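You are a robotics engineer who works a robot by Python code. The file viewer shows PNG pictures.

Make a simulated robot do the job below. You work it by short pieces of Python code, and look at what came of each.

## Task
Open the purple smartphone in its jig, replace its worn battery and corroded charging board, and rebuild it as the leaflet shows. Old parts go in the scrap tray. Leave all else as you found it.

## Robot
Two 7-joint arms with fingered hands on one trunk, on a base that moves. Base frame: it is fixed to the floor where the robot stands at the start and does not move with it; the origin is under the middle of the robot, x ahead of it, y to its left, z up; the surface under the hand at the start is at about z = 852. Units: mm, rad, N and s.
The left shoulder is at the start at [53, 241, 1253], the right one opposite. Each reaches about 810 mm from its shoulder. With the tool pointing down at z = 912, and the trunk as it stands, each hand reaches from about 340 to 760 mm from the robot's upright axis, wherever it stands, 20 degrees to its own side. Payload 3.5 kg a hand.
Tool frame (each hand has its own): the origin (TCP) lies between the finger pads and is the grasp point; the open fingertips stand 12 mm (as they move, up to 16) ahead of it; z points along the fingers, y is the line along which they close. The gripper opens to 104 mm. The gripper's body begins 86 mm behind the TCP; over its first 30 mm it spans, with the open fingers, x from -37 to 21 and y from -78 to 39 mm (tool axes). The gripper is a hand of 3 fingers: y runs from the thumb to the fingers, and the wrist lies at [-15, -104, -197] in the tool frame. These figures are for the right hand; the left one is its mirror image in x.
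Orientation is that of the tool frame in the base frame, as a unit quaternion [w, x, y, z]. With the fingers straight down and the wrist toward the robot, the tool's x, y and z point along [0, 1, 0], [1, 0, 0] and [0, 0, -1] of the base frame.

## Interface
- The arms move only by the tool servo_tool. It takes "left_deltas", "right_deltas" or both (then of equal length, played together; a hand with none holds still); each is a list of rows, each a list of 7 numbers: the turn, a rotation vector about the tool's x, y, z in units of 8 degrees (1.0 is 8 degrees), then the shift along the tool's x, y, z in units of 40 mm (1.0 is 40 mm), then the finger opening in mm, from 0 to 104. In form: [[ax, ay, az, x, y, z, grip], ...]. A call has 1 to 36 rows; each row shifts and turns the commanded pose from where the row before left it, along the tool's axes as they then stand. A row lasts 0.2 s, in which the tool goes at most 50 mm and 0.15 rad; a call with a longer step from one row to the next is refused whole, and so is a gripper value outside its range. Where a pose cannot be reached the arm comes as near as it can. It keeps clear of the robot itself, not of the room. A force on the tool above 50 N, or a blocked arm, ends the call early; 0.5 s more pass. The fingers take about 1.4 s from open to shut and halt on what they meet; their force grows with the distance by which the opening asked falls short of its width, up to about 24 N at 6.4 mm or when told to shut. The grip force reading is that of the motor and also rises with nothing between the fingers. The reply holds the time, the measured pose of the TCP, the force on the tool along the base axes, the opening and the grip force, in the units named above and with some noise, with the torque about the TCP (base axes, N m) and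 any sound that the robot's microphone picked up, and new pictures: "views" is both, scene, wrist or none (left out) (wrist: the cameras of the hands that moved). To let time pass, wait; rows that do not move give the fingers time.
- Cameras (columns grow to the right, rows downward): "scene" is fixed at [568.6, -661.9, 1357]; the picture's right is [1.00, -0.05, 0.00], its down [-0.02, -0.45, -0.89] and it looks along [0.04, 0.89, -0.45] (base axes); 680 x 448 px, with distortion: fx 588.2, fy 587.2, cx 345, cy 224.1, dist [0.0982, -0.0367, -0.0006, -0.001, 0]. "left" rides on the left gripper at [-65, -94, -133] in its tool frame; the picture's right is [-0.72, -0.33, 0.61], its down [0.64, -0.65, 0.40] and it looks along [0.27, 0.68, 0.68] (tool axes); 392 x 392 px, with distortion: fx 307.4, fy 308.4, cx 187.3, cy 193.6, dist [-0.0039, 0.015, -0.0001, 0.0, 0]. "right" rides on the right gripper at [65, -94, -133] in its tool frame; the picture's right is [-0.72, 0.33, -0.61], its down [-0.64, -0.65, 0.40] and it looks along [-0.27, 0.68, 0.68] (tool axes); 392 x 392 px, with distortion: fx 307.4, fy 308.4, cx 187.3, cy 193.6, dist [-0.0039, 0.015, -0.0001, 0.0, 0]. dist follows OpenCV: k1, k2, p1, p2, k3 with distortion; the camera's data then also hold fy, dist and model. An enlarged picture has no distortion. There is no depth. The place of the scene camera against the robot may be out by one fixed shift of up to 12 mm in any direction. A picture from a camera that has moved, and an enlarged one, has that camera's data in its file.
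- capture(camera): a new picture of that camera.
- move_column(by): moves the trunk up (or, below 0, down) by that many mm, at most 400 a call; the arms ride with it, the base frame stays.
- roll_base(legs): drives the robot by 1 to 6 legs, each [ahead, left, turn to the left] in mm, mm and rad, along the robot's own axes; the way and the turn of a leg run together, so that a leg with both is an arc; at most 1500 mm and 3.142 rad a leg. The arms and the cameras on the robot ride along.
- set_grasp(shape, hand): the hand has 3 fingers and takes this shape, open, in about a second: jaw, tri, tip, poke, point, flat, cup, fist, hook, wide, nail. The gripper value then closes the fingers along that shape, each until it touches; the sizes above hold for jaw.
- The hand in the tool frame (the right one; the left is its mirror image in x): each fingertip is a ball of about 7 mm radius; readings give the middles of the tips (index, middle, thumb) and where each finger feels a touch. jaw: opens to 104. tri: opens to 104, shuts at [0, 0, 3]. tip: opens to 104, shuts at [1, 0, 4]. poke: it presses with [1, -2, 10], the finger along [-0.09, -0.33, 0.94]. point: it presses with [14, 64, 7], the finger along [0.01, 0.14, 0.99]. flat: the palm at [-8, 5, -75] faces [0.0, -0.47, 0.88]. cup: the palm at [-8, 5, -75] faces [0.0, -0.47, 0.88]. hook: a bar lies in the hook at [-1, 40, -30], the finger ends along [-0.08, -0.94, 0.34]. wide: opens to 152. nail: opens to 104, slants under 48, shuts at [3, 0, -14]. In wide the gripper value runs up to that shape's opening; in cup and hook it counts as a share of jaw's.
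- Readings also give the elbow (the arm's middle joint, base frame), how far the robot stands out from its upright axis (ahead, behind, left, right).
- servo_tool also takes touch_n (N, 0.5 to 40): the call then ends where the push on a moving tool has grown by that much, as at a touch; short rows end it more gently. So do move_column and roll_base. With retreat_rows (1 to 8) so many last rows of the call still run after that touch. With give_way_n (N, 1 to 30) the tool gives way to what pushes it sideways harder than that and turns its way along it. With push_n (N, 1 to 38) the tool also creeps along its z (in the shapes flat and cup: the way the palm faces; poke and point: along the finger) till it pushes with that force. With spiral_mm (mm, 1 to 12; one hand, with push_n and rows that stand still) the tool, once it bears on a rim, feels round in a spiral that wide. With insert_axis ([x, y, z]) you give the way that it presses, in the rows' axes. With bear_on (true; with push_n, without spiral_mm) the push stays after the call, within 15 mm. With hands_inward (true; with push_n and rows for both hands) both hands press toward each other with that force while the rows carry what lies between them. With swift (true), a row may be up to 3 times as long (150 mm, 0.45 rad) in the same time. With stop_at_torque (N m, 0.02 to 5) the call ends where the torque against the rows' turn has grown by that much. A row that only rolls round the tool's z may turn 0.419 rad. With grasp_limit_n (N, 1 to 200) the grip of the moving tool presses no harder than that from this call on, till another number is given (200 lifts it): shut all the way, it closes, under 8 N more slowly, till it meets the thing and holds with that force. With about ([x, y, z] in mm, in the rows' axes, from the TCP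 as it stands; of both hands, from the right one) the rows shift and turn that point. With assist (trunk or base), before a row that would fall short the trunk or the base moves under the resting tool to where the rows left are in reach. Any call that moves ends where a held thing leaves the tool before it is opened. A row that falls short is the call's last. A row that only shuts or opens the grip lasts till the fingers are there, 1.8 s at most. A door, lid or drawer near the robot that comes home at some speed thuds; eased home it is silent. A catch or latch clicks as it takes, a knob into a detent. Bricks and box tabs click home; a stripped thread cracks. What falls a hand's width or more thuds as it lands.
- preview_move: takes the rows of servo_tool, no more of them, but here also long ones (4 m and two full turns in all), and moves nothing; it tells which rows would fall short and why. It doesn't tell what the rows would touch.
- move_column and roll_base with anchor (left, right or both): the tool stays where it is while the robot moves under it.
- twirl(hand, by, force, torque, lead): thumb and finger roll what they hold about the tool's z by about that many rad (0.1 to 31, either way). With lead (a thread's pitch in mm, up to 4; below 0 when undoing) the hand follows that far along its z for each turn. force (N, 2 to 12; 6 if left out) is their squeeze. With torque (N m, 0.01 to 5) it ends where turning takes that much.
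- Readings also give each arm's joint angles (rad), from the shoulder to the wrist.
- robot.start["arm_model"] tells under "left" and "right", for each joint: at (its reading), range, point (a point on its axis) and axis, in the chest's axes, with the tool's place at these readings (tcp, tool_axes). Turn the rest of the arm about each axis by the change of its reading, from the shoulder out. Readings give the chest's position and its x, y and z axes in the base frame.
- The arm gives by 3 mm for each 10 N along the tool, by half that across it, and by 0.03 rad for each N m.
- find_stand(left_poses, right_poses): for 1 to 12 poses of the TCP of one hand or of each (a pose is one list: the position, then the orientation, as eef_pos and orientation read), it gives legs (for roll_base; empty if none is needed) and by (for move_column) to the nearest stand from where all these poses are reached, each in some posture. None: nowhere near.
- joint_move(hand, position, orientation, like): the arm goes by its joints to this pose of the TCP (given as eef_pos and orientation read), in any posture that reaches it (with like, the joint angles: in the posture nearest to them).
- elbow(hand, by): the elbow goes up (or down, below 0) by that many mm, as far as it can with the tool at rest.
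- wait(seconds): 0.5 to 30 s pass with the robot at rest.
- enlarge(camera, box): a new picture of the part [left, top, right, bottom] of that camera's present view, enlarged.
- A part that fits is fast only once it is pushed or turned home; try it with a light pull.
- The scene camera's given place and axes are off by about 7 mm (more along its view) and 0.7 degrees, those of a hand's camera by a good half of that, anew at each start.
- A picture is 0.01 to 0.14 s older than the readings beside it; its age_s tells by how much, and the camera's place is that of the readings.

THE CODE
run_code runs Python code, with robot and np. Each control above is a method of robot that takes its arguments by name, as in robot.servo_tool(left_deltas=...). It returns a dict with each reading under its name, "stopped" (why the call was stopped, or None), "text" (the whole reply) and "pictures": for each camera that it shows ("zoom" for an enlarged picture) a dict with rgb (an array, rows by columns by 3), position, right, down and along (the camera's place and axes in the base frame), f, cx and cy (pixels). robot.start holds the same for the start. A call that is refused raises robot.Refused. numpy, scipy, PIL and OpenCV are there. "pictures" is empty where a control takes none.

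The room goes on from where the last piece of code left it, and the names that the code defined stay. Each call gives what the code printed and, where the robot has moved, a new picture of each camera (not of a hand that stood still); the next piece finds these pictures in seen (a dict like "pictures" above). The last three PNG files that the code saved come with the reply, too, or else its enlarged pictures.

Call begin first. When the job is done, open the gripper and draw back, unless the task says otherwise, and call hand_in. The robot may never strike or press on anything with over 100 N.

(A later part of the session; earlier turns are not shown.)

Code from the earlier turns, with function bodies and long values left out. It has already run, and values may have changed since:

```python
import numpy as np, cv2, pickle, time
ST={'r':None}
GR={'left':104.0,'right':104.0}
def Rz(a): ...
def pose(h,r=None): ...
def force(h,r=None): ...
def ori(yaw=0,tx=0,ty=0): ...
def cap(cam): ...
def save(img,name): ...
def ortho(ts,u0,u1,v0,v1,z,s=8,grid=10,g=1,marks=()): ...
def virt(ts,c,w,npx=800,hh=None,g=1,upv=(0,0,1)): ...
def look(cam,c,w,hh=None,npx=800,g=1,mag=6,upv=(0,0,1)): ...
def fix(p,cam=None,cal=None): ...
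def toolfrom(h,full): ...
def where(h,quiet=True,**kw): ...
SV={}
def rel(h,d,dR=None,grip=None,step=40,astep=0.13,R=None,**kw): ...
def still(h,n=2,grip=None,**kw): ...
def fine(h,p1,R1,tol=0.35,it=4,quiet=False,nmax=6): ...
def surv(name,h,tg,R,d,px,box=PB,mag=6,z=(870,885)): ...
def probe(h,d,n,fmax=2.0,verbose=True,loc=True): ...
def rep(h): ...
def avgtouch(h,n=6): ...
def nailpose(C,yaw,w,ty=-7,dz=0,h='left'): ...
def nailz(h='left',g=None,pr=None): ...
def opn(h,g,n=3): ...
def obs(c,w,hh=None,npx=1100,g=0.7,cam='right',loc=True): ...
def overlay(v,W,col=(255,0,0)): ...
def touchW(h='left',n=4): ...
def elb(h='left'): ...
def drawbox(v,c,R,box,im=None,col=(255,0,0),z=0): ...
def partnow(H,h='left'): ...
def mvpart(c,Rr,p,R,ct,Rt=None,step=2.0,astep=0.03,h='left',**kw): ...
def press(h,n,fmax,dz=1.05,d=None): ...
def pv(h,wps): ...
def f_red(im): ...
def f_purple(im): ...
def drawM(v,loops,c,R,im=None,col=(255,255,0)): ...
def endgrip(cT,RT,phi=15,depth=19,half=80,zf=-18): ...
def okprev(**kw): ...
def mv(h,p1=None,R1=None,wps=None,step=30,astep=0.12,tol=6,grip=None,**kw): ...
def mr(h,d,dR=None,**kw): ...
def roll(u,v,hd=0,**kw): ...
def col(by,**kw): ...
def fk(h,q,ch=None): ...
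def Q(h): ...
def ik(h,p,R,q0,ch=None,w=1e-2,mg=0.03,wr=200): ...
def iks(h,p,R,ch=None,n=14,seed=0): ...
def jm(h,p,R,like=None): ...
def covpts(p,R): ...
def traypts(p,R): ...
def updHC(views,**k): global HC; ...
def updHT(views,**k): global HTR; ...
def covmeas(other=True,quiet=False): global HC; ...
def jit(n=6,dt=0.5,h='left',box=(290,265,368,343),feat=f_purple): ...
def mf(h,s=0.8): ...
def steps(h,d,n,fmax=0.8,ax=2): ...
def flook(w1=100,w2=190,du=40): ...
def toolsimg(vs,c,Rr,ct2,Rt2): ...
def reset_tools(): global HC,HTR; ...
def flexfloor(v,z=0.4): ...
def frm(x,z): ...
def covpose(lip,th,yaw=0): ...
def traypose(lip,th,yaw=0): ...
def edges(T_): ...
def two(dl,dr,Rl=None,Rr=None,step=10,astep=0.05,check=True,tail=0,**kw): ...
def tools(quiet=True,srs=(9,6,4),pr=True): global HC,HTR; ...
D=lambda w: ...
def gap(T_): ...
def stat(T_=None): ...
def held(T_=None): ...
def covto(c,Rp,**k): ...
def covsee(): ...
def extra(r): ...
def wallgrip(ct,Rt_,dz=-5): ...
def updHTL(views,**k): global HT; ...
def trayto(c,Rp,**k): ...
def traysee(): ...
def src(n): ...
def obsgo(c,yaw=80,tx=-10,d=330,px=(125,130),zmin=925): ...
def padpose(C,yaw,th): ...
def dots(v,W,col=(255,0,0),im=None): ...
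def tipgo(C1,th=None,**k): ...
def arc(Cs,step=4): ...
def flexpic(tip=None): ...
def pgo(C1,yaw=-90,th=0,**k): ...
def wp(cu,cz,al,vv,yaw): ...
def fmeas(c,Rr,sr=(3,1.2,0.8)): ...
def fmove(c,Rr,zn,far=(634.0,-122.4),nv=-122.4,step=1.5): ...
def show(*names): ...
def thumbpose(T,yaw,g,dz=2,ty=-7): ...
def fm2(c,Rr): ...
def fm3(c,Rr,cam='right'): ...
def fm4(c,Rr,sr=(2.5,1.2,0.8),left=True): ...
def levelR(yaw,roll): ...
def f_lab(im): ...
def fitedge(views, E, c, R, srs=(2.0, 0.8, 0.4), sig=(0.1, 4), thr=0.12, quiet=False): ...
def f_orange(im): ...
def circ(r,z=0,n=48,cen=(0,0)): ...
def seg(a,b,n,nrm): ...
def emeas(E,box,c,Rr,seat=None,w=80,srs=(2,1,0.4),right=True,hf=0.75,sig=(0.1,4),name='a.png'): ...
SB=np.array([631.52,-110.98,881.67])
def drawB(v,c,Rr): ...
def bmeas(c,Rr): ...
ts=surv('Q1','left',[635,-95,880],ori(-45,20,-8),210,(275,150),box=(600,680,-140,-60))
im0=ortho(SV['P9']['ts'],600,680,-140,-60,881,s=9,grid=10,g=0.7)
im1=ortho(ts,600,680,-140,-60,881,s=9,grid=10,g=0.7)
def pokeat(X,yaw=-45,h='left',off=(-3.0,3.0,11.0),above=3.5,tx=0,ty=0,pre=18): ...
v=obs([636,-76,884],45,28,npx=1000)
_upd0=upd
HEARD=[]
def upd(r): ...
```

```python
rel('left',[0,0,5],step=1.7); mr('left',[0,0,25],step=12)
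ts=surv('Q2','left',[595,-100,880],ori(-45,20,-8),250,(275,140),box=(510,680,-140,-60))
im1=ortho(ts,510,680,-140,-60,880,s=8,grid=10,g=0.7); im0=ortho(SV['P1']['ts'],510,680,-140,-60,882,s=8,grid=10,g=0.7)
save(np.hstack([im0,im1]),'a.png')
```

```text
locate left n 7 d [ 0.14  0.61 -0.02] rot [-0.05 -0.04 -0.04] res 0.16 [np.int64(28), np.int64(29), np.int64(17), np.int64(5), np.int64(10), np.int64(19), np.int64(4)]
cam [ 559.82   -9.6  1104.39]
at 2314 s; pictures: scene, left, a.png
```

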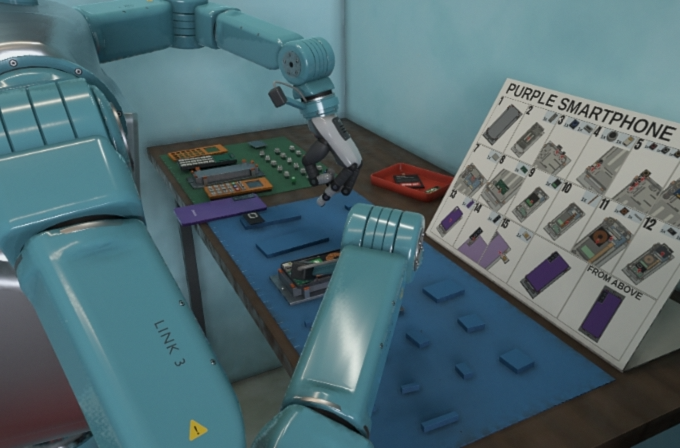

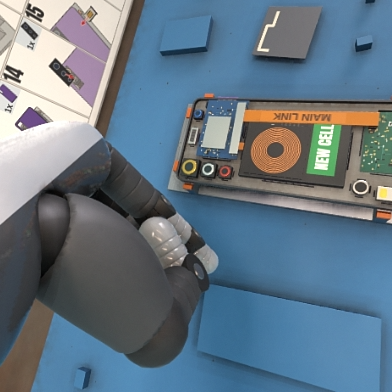

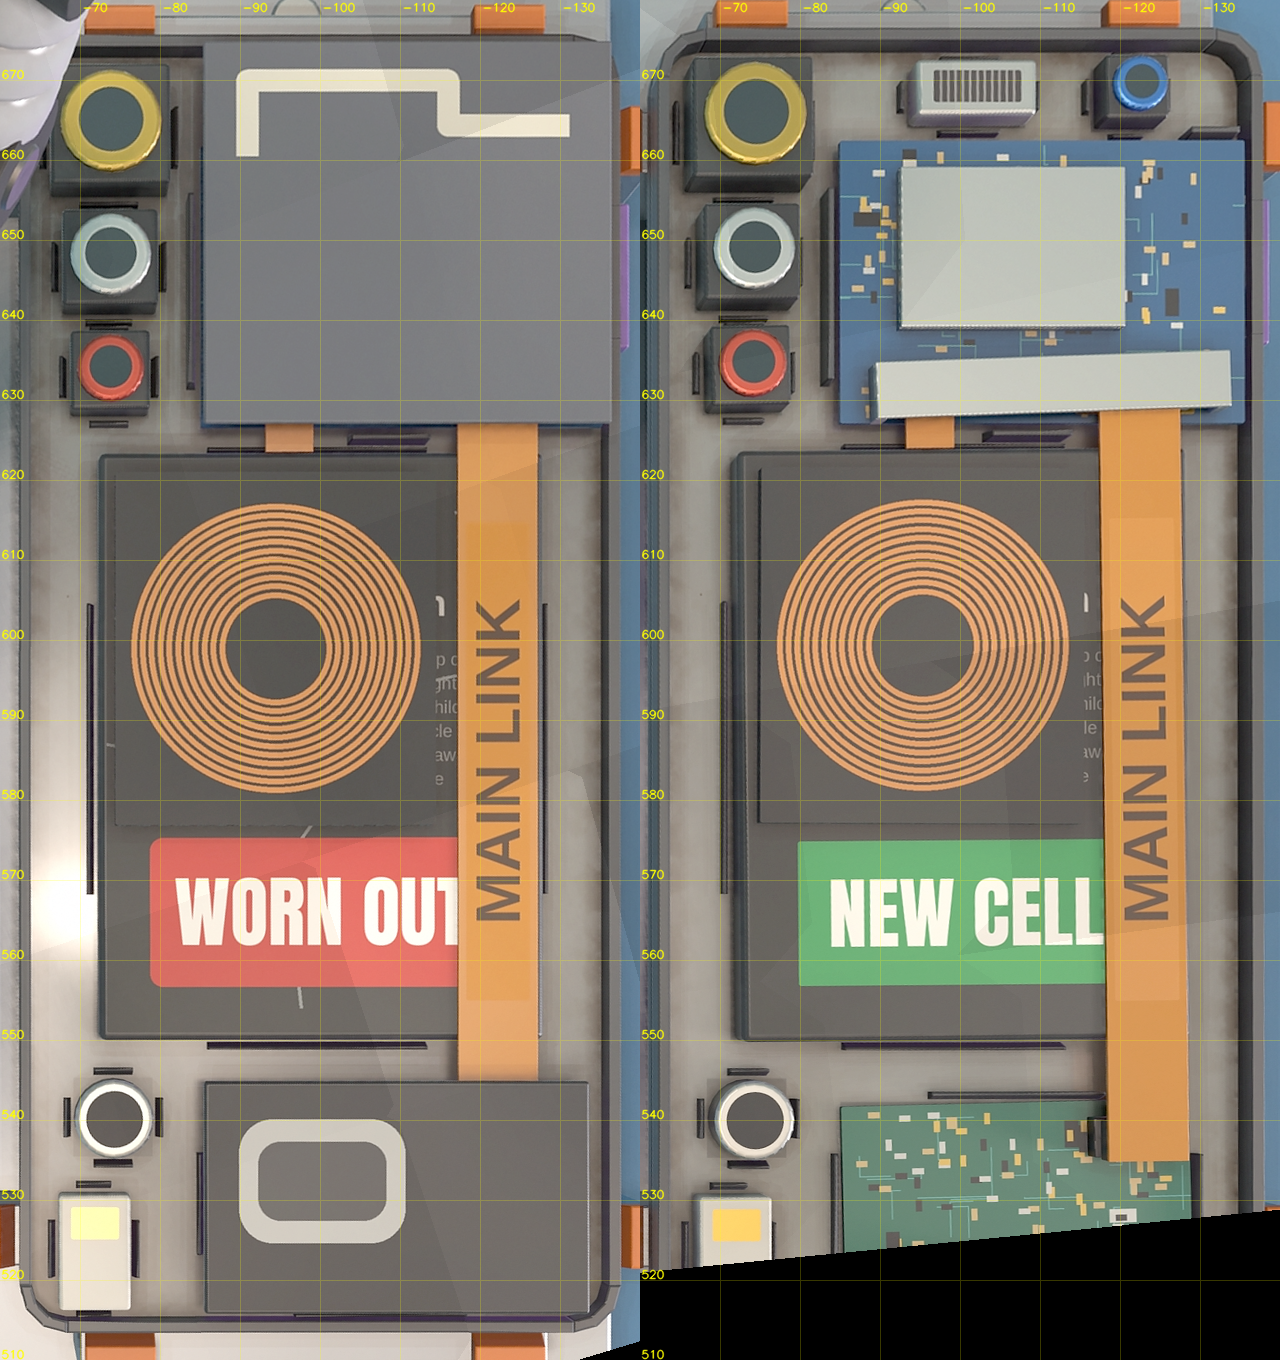

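```python
def check(name,X,fmax=2.7,n=12,yaw=-45):
    R=ori(yaw); p=np.array(X,float)-R@np.array([-4.6,3.6,11.0]); p0=pose('left')[0]
    mv('left',[p[0],p[1],max(p[2]+6,p0[2])],R,step=20); fine('left',p+[0,0,3],R,it=2,tol=0.7,quiet=True,nmax=4); nh=len(HEARD)
    for i in range(n):
        rel('left',[0,0,-1.05]); r=still('left',3); f=force('left')
        if f[2]>fmax: break
    q,R,_=where('left',nmax=3); t=(r.get('left_touch') or [None])[0]
    print(name,'F',f,'at',None if t is None else np.round(q+R@np.array(t),1),[h[1] for h in HEARD[nh:]])
    rel('left',[0,0,3],step=1.5); rel('left',[0,0,898.5-pose('left')[0][2]+2],step=4)
mv('left',[640,-85,925],ori(-45),step=25)
for nm,X in (('white cam',[648.6,-73.8,881]),('yellow cam',[665.4,-73.8,882]),('earpiece',[668.4,-101.5,879.5]),('front cam',[668.3,-121,880]),('main board',[649,-106,880.3]),('coil',[599,-94.5,881.7])): check(nm,X)
save(cap('scene')['rgb'],'a.png')
```

```text
white cam F [0.54 0.23 3.57] at [649.  -74.2 880.6] []
yellow cam F [-2.04  0.9   5.12] at [664.4 -74.3 880.7] []
earpiece F [0.2  0.37 4.  ] at [ 667.9 -100.9  878.6] []
front cam F [0.15 0.34 2.73] at [ 667.6 -121.4  879.6] []
main board F [-1.78  1.88  4.69] at [ 648.2 -105.7  879.7] []
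coil F [-0.21  0.79  4.64] at [598.7 -94.6 880.9] []
at 2377 s; pictures: scene, left, a.png
```

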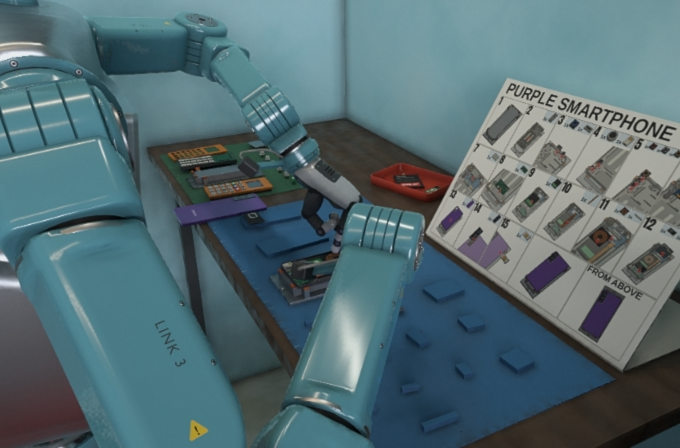

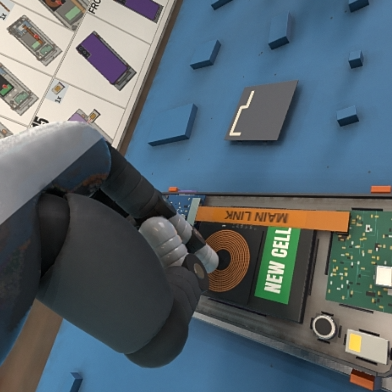

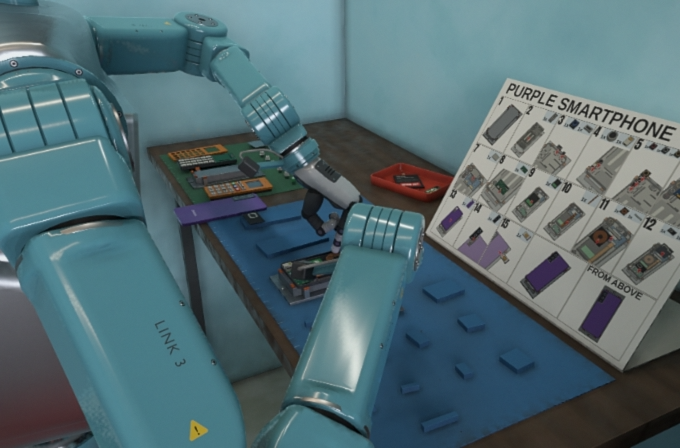

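```python
for nm,X in (('flex',[588,-122.3,880.7]),('battery',[566,-97,880.2]),('motor',[540,-74.2,879]),('white box',[523.5,-72,879.5]),('board',[531,-100,877])): check(nm,X,n=13)
mr('left',[0,0,35],step=15); print(HEARD)
upd(robot.set_grasp(shape='nail',hand='left')); GR['left']=104; opn('left',48)
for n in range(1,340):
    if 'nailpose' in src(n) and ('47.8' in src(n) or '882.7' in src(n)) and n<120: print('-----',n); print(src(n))
save(cap('scene')['rgb'],'a.png')
```

```text
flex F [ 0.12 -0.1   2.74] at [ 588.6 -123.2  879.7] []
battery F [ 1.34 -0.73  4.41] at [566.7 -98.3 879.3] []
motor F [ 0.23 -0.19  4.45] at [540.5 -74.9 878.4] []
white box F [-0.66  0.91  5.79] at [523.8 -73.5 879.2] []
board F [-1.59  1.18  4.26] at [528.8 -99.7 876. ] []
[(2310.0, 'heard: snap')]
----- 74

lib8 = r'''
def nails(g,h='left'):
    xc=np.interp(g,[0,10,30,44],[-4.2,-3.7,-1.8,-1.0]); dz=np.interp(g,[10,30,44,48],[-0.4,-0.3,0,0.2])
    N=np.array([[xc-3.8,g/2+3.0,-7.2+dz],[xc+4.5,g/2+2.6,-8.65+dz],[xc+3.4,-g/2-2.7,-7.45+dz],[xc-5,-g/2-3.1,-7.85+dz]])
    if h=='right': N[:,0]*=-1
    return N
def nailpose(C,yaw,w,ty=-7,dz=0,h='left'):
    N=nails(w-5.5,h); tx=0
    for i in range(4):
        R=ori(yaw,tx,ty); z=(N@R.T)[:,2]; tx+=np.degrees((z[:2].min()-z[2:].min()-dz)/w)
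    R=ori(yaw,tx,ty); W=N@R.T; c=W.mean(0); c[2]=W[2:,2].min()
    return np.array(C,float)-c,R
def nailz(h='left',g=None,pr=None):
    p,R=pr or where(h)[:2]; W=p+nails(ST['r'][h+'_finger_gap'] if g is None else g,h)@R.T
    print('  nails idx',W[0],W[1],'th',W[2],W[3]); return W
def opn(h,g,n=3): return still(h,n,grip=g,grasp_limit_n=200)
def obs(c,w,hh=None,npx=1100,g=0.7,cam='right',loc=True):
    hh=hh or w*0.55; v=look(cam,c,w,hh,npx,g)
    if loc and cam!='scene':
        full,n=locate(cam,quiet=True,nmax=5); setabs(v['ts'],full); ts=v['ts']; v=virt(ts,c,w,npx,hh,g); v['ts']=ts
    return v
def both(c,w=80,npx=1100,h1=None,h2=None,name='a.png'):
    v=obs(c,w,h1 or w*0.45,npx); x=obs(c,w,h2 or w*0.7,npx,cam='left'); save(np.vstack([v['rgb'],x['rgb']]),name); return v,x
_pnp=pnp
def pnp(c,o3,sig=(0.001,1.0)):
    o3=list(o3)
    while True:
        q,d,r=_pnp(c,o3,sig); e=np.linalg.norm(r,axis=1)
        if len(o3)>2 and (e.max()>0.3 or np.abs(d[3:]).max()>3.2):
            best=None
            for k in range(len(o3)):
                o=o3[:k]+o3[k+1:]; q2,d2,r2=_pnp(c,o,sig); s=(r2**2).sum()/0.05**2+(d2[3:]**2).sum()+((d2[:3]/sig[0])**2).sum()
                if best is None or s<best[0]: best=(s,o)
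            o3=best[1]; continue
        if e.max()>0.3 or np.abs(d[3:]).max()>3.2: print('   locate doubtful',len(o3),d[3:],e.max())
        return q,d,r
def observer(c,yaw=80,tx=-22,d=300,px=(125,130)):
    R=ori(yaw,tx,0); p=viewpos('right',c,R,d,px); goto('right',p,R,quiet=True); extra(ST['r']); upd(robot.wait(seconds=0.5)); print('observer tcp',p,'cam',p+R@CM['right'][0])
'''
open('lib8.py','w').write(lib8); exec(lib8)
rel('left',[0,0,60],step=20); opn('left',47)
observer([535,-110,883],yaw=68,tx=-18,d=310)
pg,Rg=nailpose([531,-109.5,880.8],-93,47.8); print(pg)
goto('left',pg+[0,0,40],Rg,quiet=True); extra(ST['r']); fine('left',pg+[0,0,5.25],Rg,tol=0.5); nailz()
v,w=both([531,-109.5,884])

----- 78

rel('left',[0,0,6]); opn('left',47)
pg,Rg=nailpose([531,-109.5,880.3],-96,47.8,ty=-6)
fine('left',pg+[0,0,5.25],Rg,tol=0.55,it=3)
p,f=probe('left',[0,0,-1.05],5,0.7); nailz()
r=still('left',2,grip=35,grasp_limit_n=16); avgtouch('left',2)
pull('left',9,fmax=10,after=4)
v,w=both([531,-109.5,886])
at 2434 s; pictures: scene, left, a.png
```

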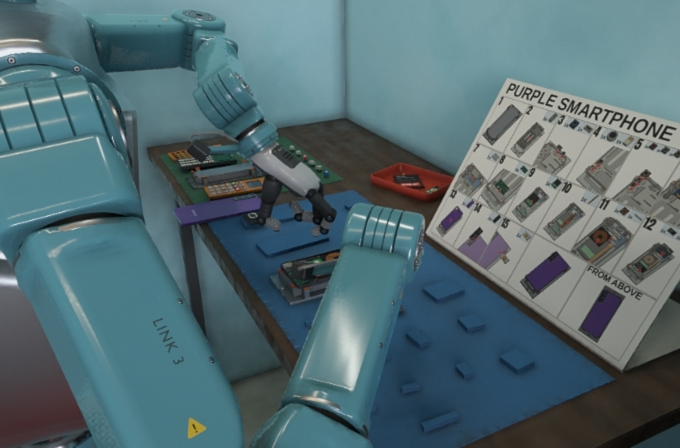

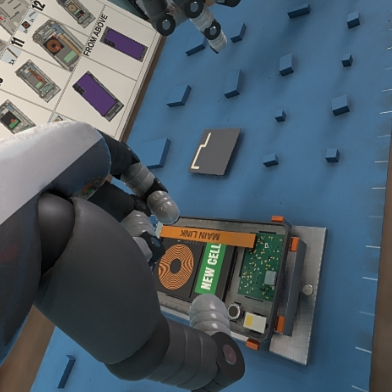

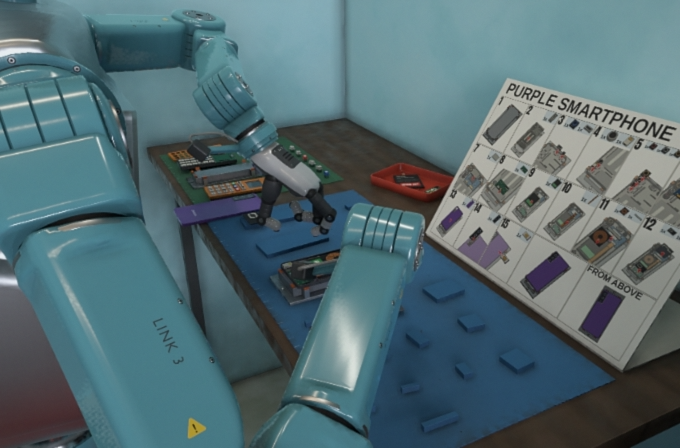

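```python
pg,Rg=nailpose([541,144,864.1],-96,47.8,ty=-6)
mv('left',wps=[([545,20,940],ori(-70,0,-6)),(pg+[0,0,50],Rg)],step=25); elb(); upd(robot.wait(seconds=0.5))
x=obs([541,144,866.5],75,65,cam='left')
im0=ortho(SV['P1']['ts'],510,550,-139.5,-79.5,882.7,s=16,grid=5,g=0.7); im1=ortho(x['ts'],521,561,114,174,866.5,s=16,grid=5,g=0.7)
save(np.vstack([im0,im1]),'a.png'); save(x['rgb'],'b.png')
```

```text
elbow [ 368.94  399.74 1183.3 ] [1.684, 1.213, -1.854, 1.936, 2.112, -1.051, -1.171]
at 2437 s; pictures: scene, left, a.png, b.png
```

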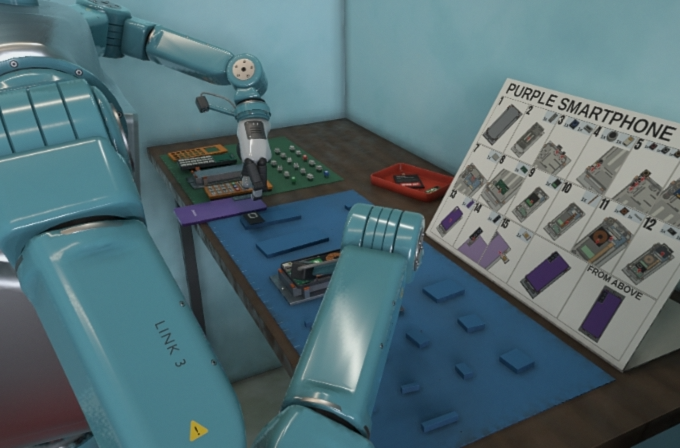

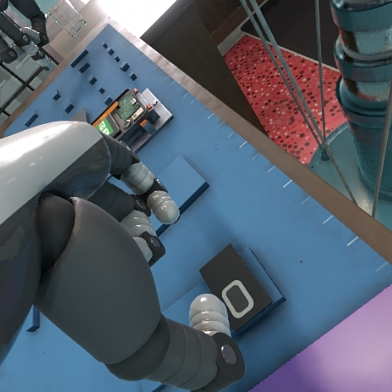

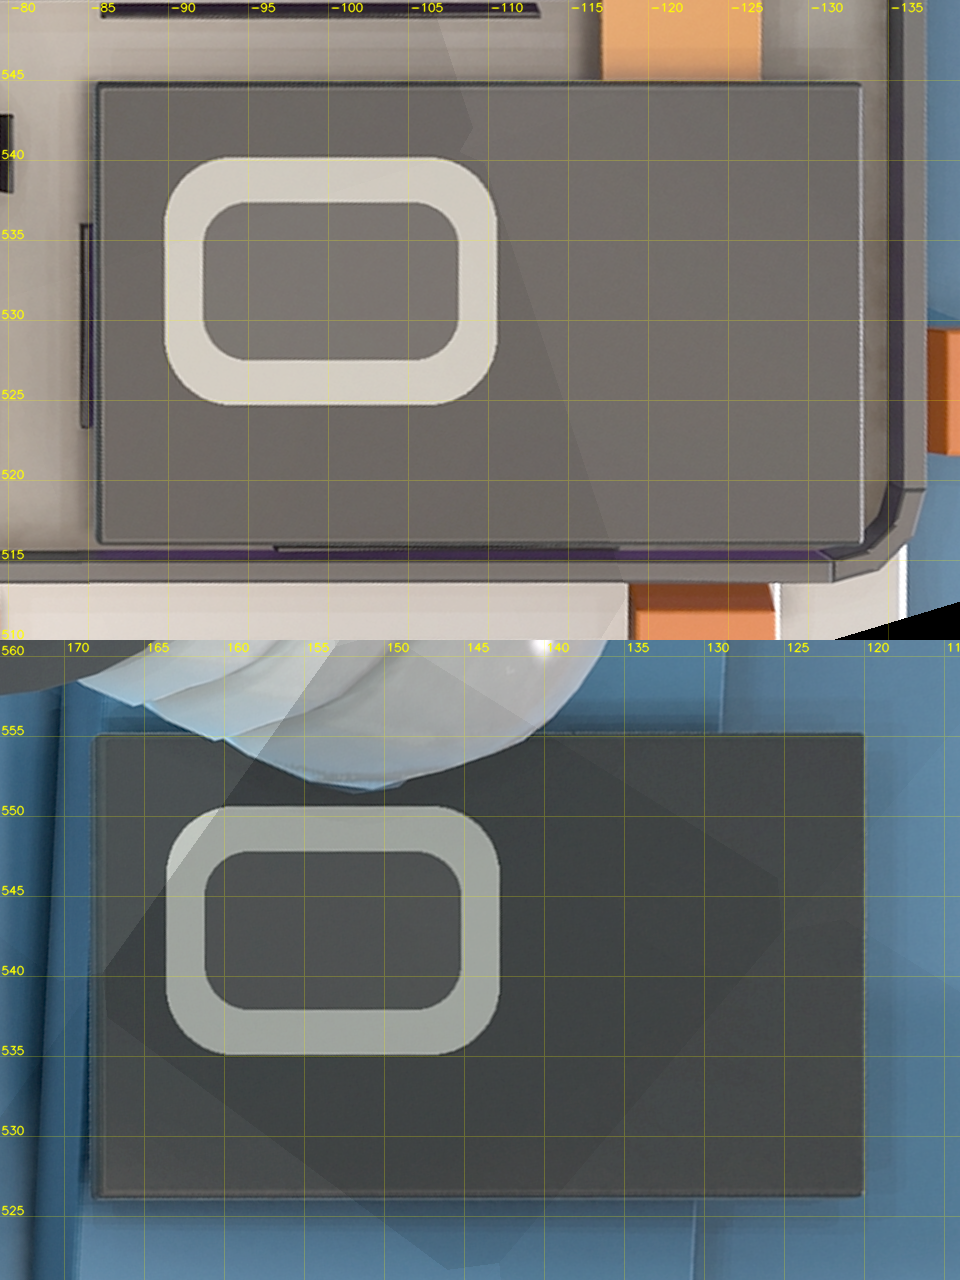

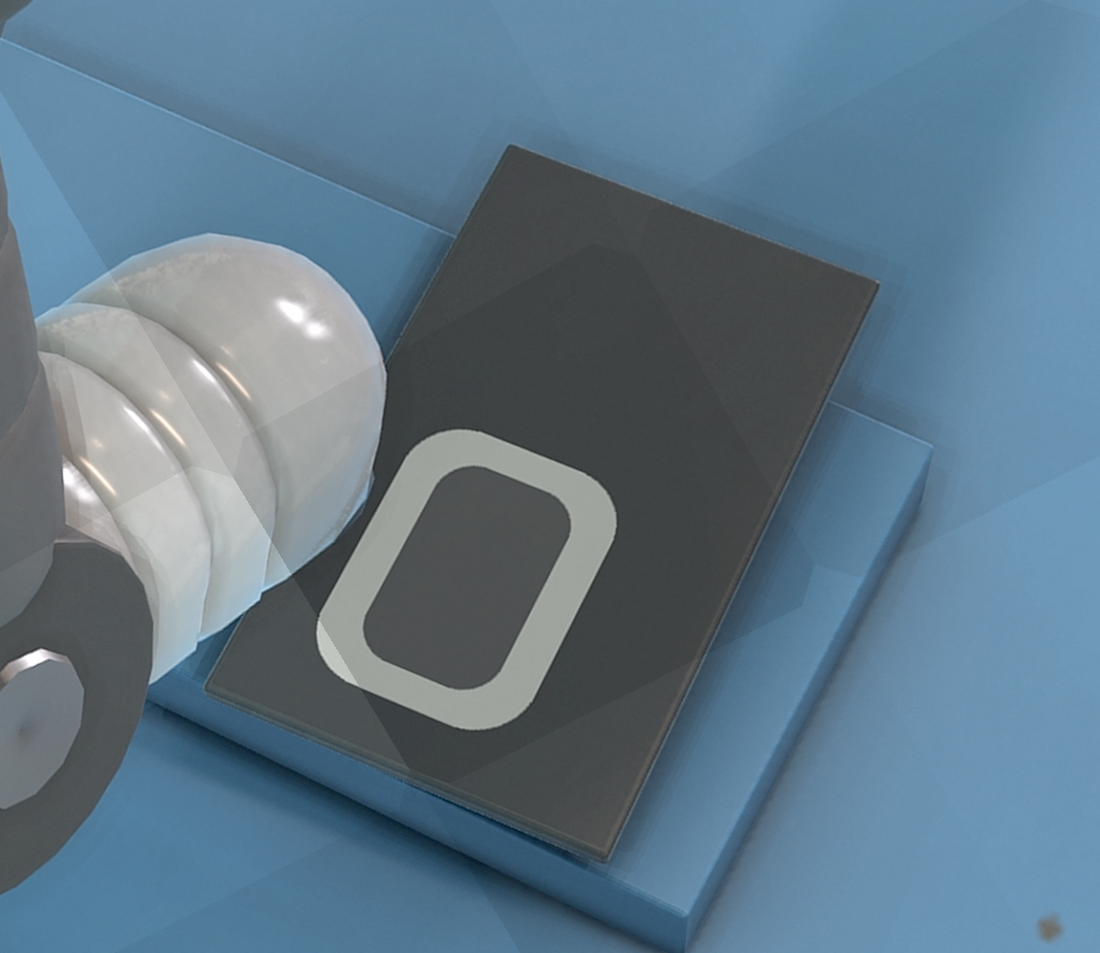

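```python
SS=np.array([530.4,-109.52,882.7]); BS=(-14.43,14.43,-23.88,23.88)
def rectE(x0,x1,y0,y1,m,n,feat,pol,z=0):
    return [(*seg([x1,y0+m,z],[x1,y1-m,z],n,[1,0,0]),feat,pol),(*seg([x0,y0+m,z],[x0,y1-m,z],n,[-1,0,0]),feat,pol),(*seg([x0+m,y1,z],[x1-m,y1,z],n,[0,1,0]),feat,pol),(*seg([x0+m,y0,z],[x1-m,y0,z],n,[0,-1,0]),feat,pol)]
ES=rectE(-5.7,9.75,-1.03,19.77,4,10,f_lab,1)+rectE(-2.95,6.95,1.37,17.37,2.6,8,f_lab,-1)+[(*seg([14.43,-22,0],[14.43,22,0],14,[1,0,0]),f_lab,0),(*seg([-13,-23.88,0],[13,-23.88,0],14,[0,-1,0]),f_lab,0)]
vs=[]
for k in ('P1','P2','P3'):
    w=virt(SV[k]['ts'],SS,70,1100,60,0.7); vs.append(w)
print(fitedge(vs,ES,SS,np.eye(3),srs=(0.6,0.4))[:1])
x0=x
mv('left',pg+[-14,0,18],Rg,step=15); upd(robot.wait(seconds=0.5)); x=obs([541,144,866.5],75,65,cam='left')
cS,RS,n=fitedge([x0,x],ES,[540.75,143.95,866.6],np.eye(3),srs=(1.0,0.5,0.4)); save(drawbox(x,cS,RS,BS),'a.png')
```

```text
fitedge n [100 100 100] [30 30 30 30 24 24 24 24 42 42] c [ 530.41 -109.55  882.88] rot [ 0.09  0.2  -0.02] res 0.024 sd [0.03 0.09 0.09] [0.02 0.01 0.01]
(array([ 530.41, -109.55,  882.88]),)
fitedge n [95 76] [20 17 13 20 15 13  8 16 21 28] c [540.55 144.32 867.46] rot [ 0.78  0.19 -0.08] res 0.019 sd [0.07 0.13 0.06] [0.03 0.04 0.08]
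at 2438 s; pictures: scene, left, a.png
```

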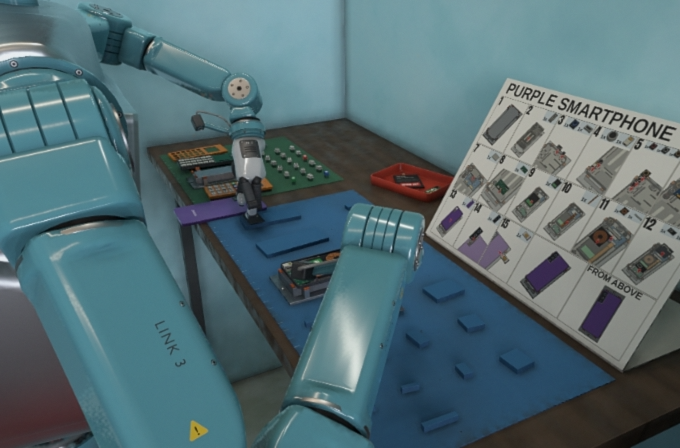

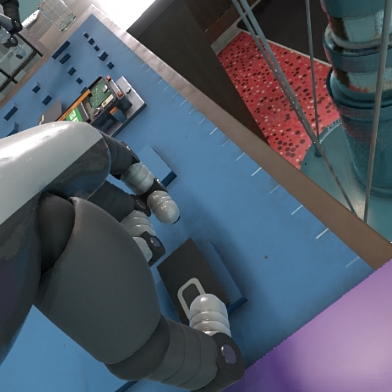

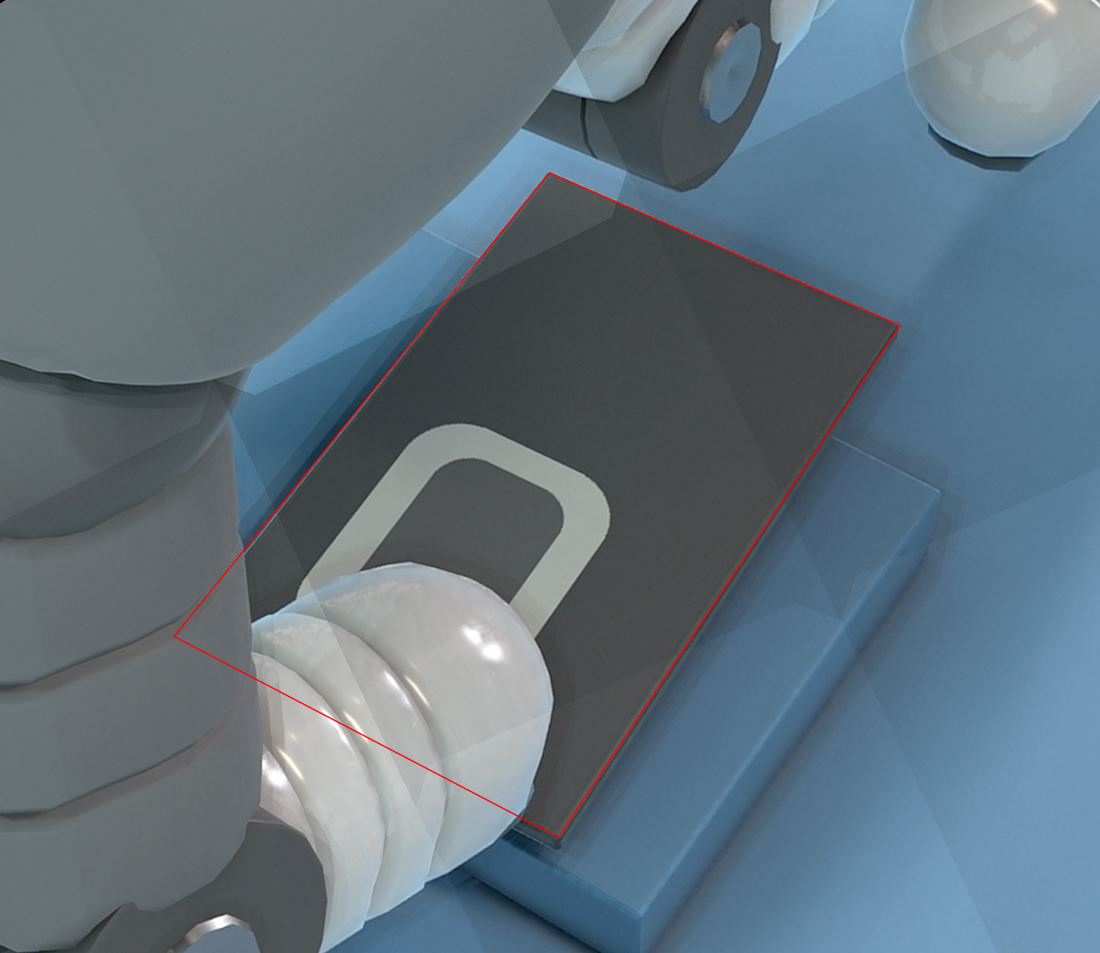

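```python
SS=np.array([530.41,-109.55,882.88]); opn('left',47)
pg,Rg=nailpose([cS[0]+0.4,cS[1]-0.1,cS[2]-2.55],-96,47.8,ty=-6)
mv('left',pg+[0,0,15],Rg,step=15); p,R=fine('left',pg+[0,0,5.25],Rg,tol=0.5,it=4); W=nailz()
p,f=probe('left',[0,0,-1.05],int(round((W[2:,2].min()-(cS[2]-2.55))/1.05)),0.7); W=nailz(); avgtouch('left',1)
x=obs(cS,75,60,cam='left'); s=look('scene',cS,80,45,1100,0.8); save(np.vstack([drawbox(x,cS,RS,BS,overlay(x,W)),s['rgb']]),'a.png')
```

```text
fine left n 6 e [ 1.9  0.7 -8.9] er [ 0.04 -0.17  0.07]
 fine left n 6 e [-0.29  0.23 -0.05] er [0.08 0.06 0.19]
  nails idx [534.94 118.44 870.1 ] [543.34 117.96 870.69] th [547.53 169.41 870.13] [539.3  170.66 871.39]
   0 [541.35 144.   861.58] F [-0.01  0.22 -0.15] gap 46.6 None
   1 [541.35 144.08 860.89] F [-0.01  0.1  -0.04] gap 46.6 None
   2 [541.34 144.   859.57] F [ 0.24  0.18 -0.13] gap 46.6 None
   3 [541.3  144.02 858.69] F [-0.13  0.08  0.01] gap 46.6 None
   4 [541.3  144.07 857.36] F [0.17 0.24 0.04] gap 46.6 None
  nails idx [534.52 118.5  864.61] [542.92 118.01 865.2 ] th [547.16 169.46 864.71] [538.94 170.72 865.98]
   idx None mid None th None F [ 0.08 -0.09 -0.21] gap,gf [46.6  0. ] tips [ -1.6  31.  -14.2  -0.2 -30.2 -13.8]
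at 2447 s; pictures: scene, left, a.png
```

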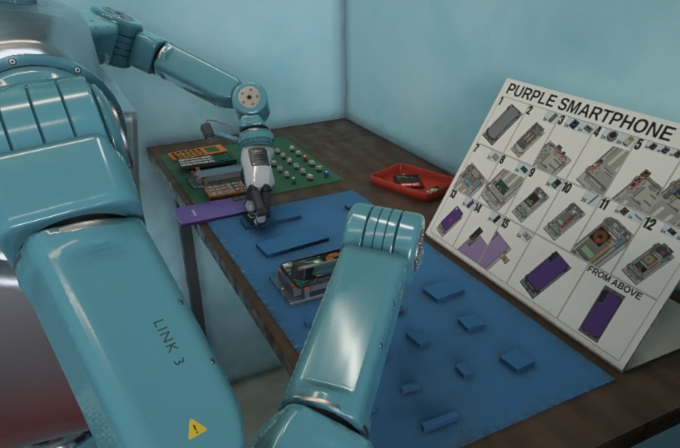

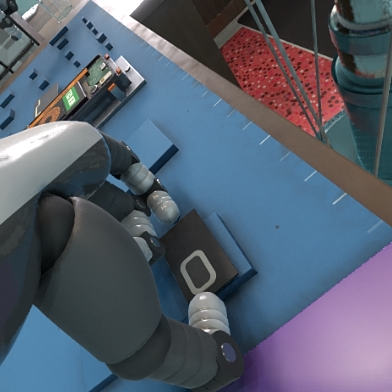

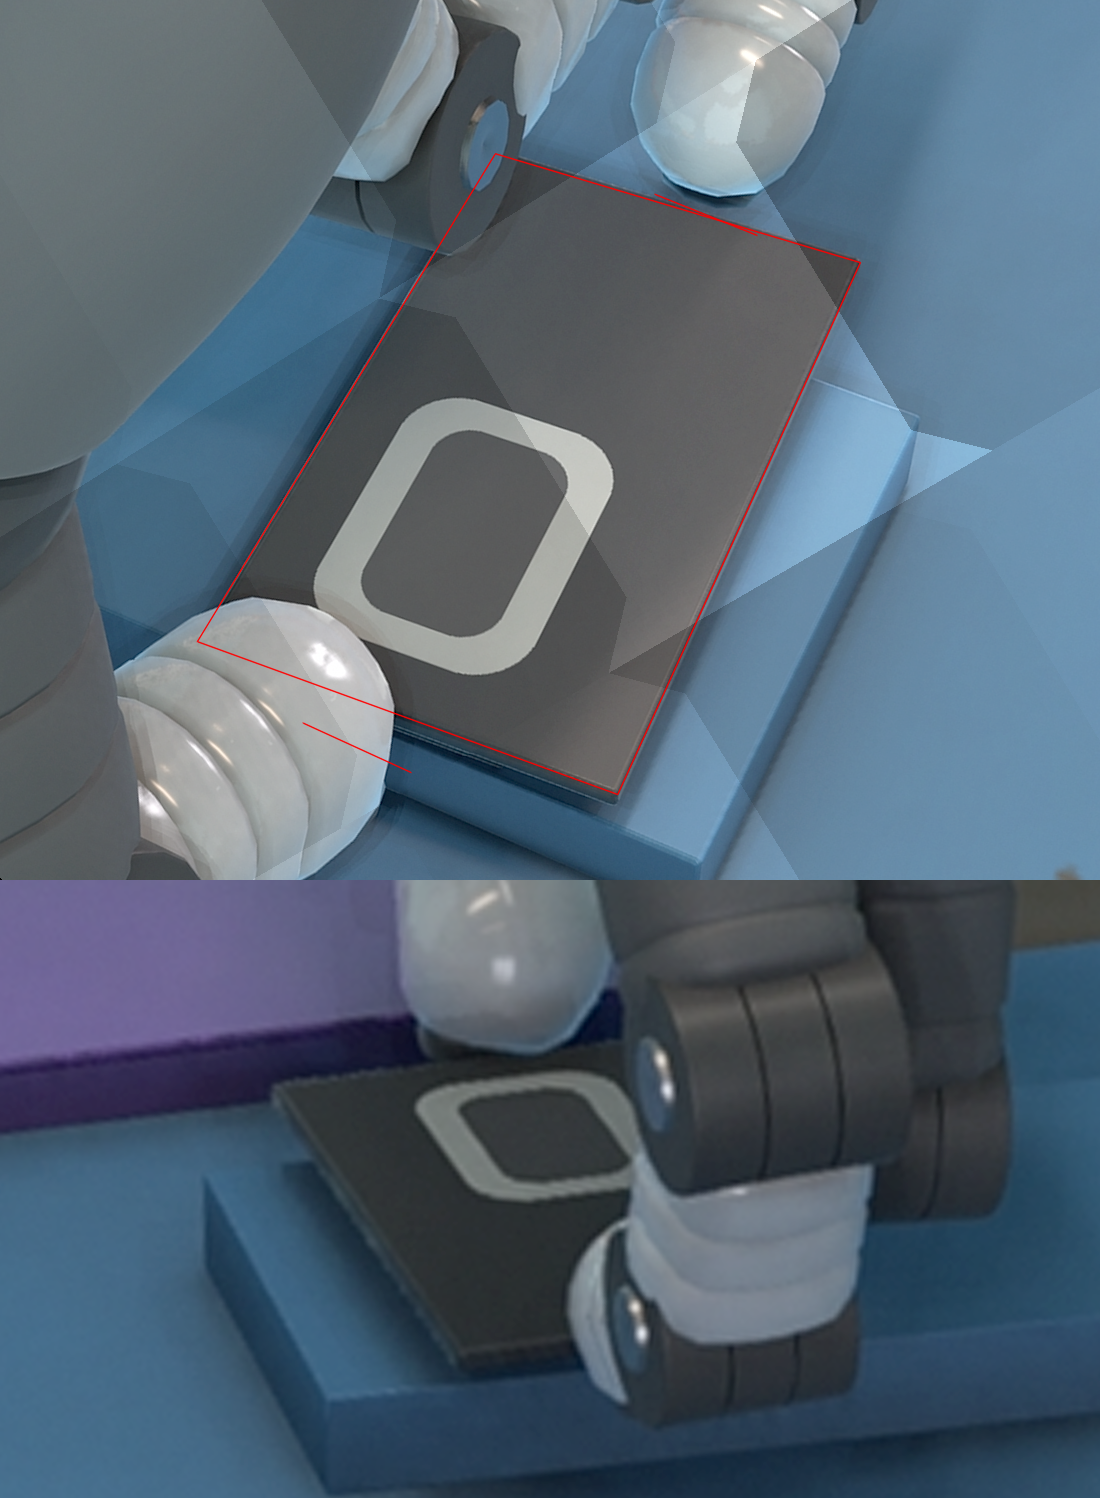

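```python
r=still('left',3,grip=33,grasp_limit_n=4.5); rep('left'); m=avgtouch('left',2)
if 39.5<ST['r']['left_finger_gap']<44:
    rel('left',[0,0,4],step=1.3); m=avgtouch('left',2)
x=obs(cS+[0,0,3],75,60,cam='left'); s=look('scene',cS+[0,0,3],80,45,1100,0.8)
c,Rr,n=fitedge([x],ES,cS+[0,0,4],np.eye(3),srs=(2,1,0.4)); p,R=toolfrom('left',fix(x['ts'][0])); HS=(R.T@(c-p),R.T@Rr); print(HS[0])
save(np.vstack([drawbox(x,c,Rr,BS),s['rgb']]),'a.png')
```

```text
left p [544.39 144.94 856.8 ] F [-0.03  0.34  1.01] gap 42.4 gf 5.0 [[-0.8, 25.2, -6.8], None, [-0.5, -23.5, -8.8]]
   idx [-0.05 24.95 -6.4 ] mid None th [ -1.15 -22.95  -9.3 ] F [0.52 0.7  1.61] gap,gf [42.4  4.6] tips [ -1.3  28.9 -14.2  -1.8 -29.2 -15.2]
   idx [ 0.   24.75 -6.75] mid None th [ -0.6 -22.8  -7.5] F [-0.02  0.01 -0.01] gap,gf [42.1   4.35] tips [ -1.3  28.9 -14.2   0.  -27.6 -15.6]
fitedge n [93] [10 10  4 10  8  8  8  8 14 13] c [540.34 143.33 870.73] rot [ 2.65  0.17 -0.09] res 0.023 sd [0.12 0.17 0.08] [0.07 0.15 0.22]
[-1.76  0.61 -9.54]
at 2452 s; pictures: scene, left, a.png
```

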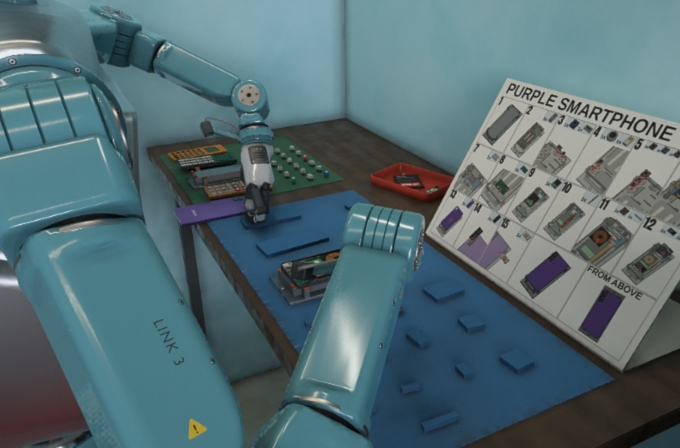

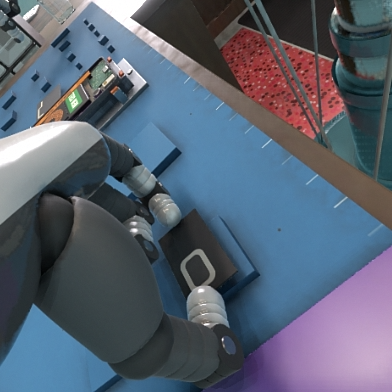

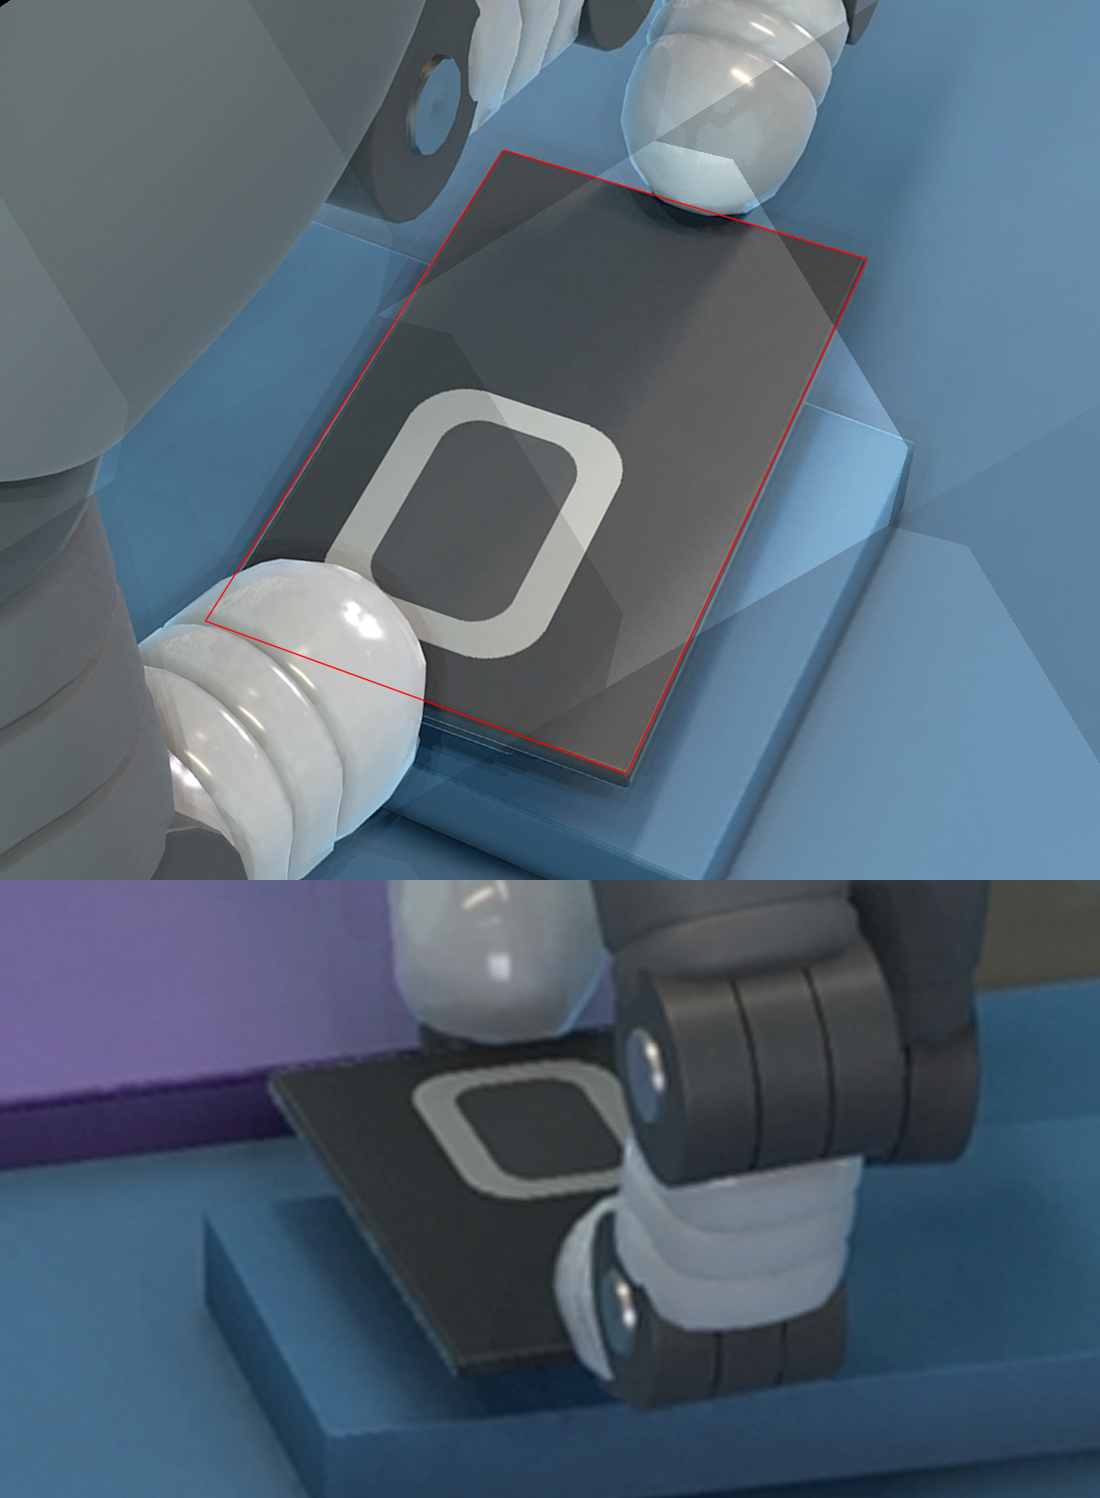

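```python
obsgo([535,-110,885],62,-18,320,(120,125))
st=None
for tgt in ([540,135,876],[537,60,878],[533,-15,893],SS+[0,0,8.5]):
    if st: break
    c,Rr,p,R=partnow(HS); c,Rr,st=mvpart(c,Rr,p,R,tgt,np.eye(3),step=5,astep=0.02); elb()
if not st:
    c,Rr,p,R=partnow(HS); c,Rr,p,R=emeas(ES,BS,c,Rr,SS,w=75)
```

```text
observer tcp [ 526.71 -283.61  927.39] cam [ 408.05 -368.32 1024.83]
   elbow [ 257.34 -619.07 1050.1 ] [0.051, 1.096, -0.195, 2.398, 1.346, -0.813, -0.361]
   left p [542.59 134.66 866.8 ] F [-0.14  0.12 -0.01] gap 42.1 gf 4.6 [[0.6, 25.2, -7.6], None, [-0.8, -23.2, -8.4]]
   elbow [ 382.01  393.94 1166.2 ] [1.569, 1.164, -1.873, 1.864, 2.136, -0.942, -1.286]
   left p [540.25  62.07 868.9 ] F [-0.54 -0.2  -0.11] gap 42.1 gf 3.9 [[0.1, 25.0, -7.5], None, [-1.0, -22.2, -8.8]]
   elbow [ 422.45  371.25 1164.9 ] [1.597, 1.011, -1.902, 1.955, 2.033, -0.806, -1.042]
   left p [535.98 -15.03 882.7 ] F [0.14 0.14 0.13] gap 42.1 gf 4.2 [[0.0, 24.6, -6.9], None, [-1.4, -23.2, -9.4]]
   elbow [ 467.4   326.75 1172.6 ] [1.66, 0.805, -1.929, 1.991, 1.937, -0.707, -0.757]
   left p [ 534.48 -110.28  881.5 ] F [-0.23  0.03 -0.27] gap 42.1 gf 4.2 [[0.8, 25.4, -7.2], None, [-0.7, -22.9, -9.6]]
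   elbow [ 516.4   251.67 1176.5 ] [1.677, 0.499, -1.953, 1.908, 1.817, -0.586, -0.478]
fitedge n [94 78] [20 20 15 20 16 16 16 16 18 15] c [ 531.41 -110.66  891.91] rot [0.14 0.15 0.07] res 0.035 sd [0.05 0.12 0.08] [0.02 0.02 0.02]
at 2467 s; pictures: scene, right, left, a.png
```

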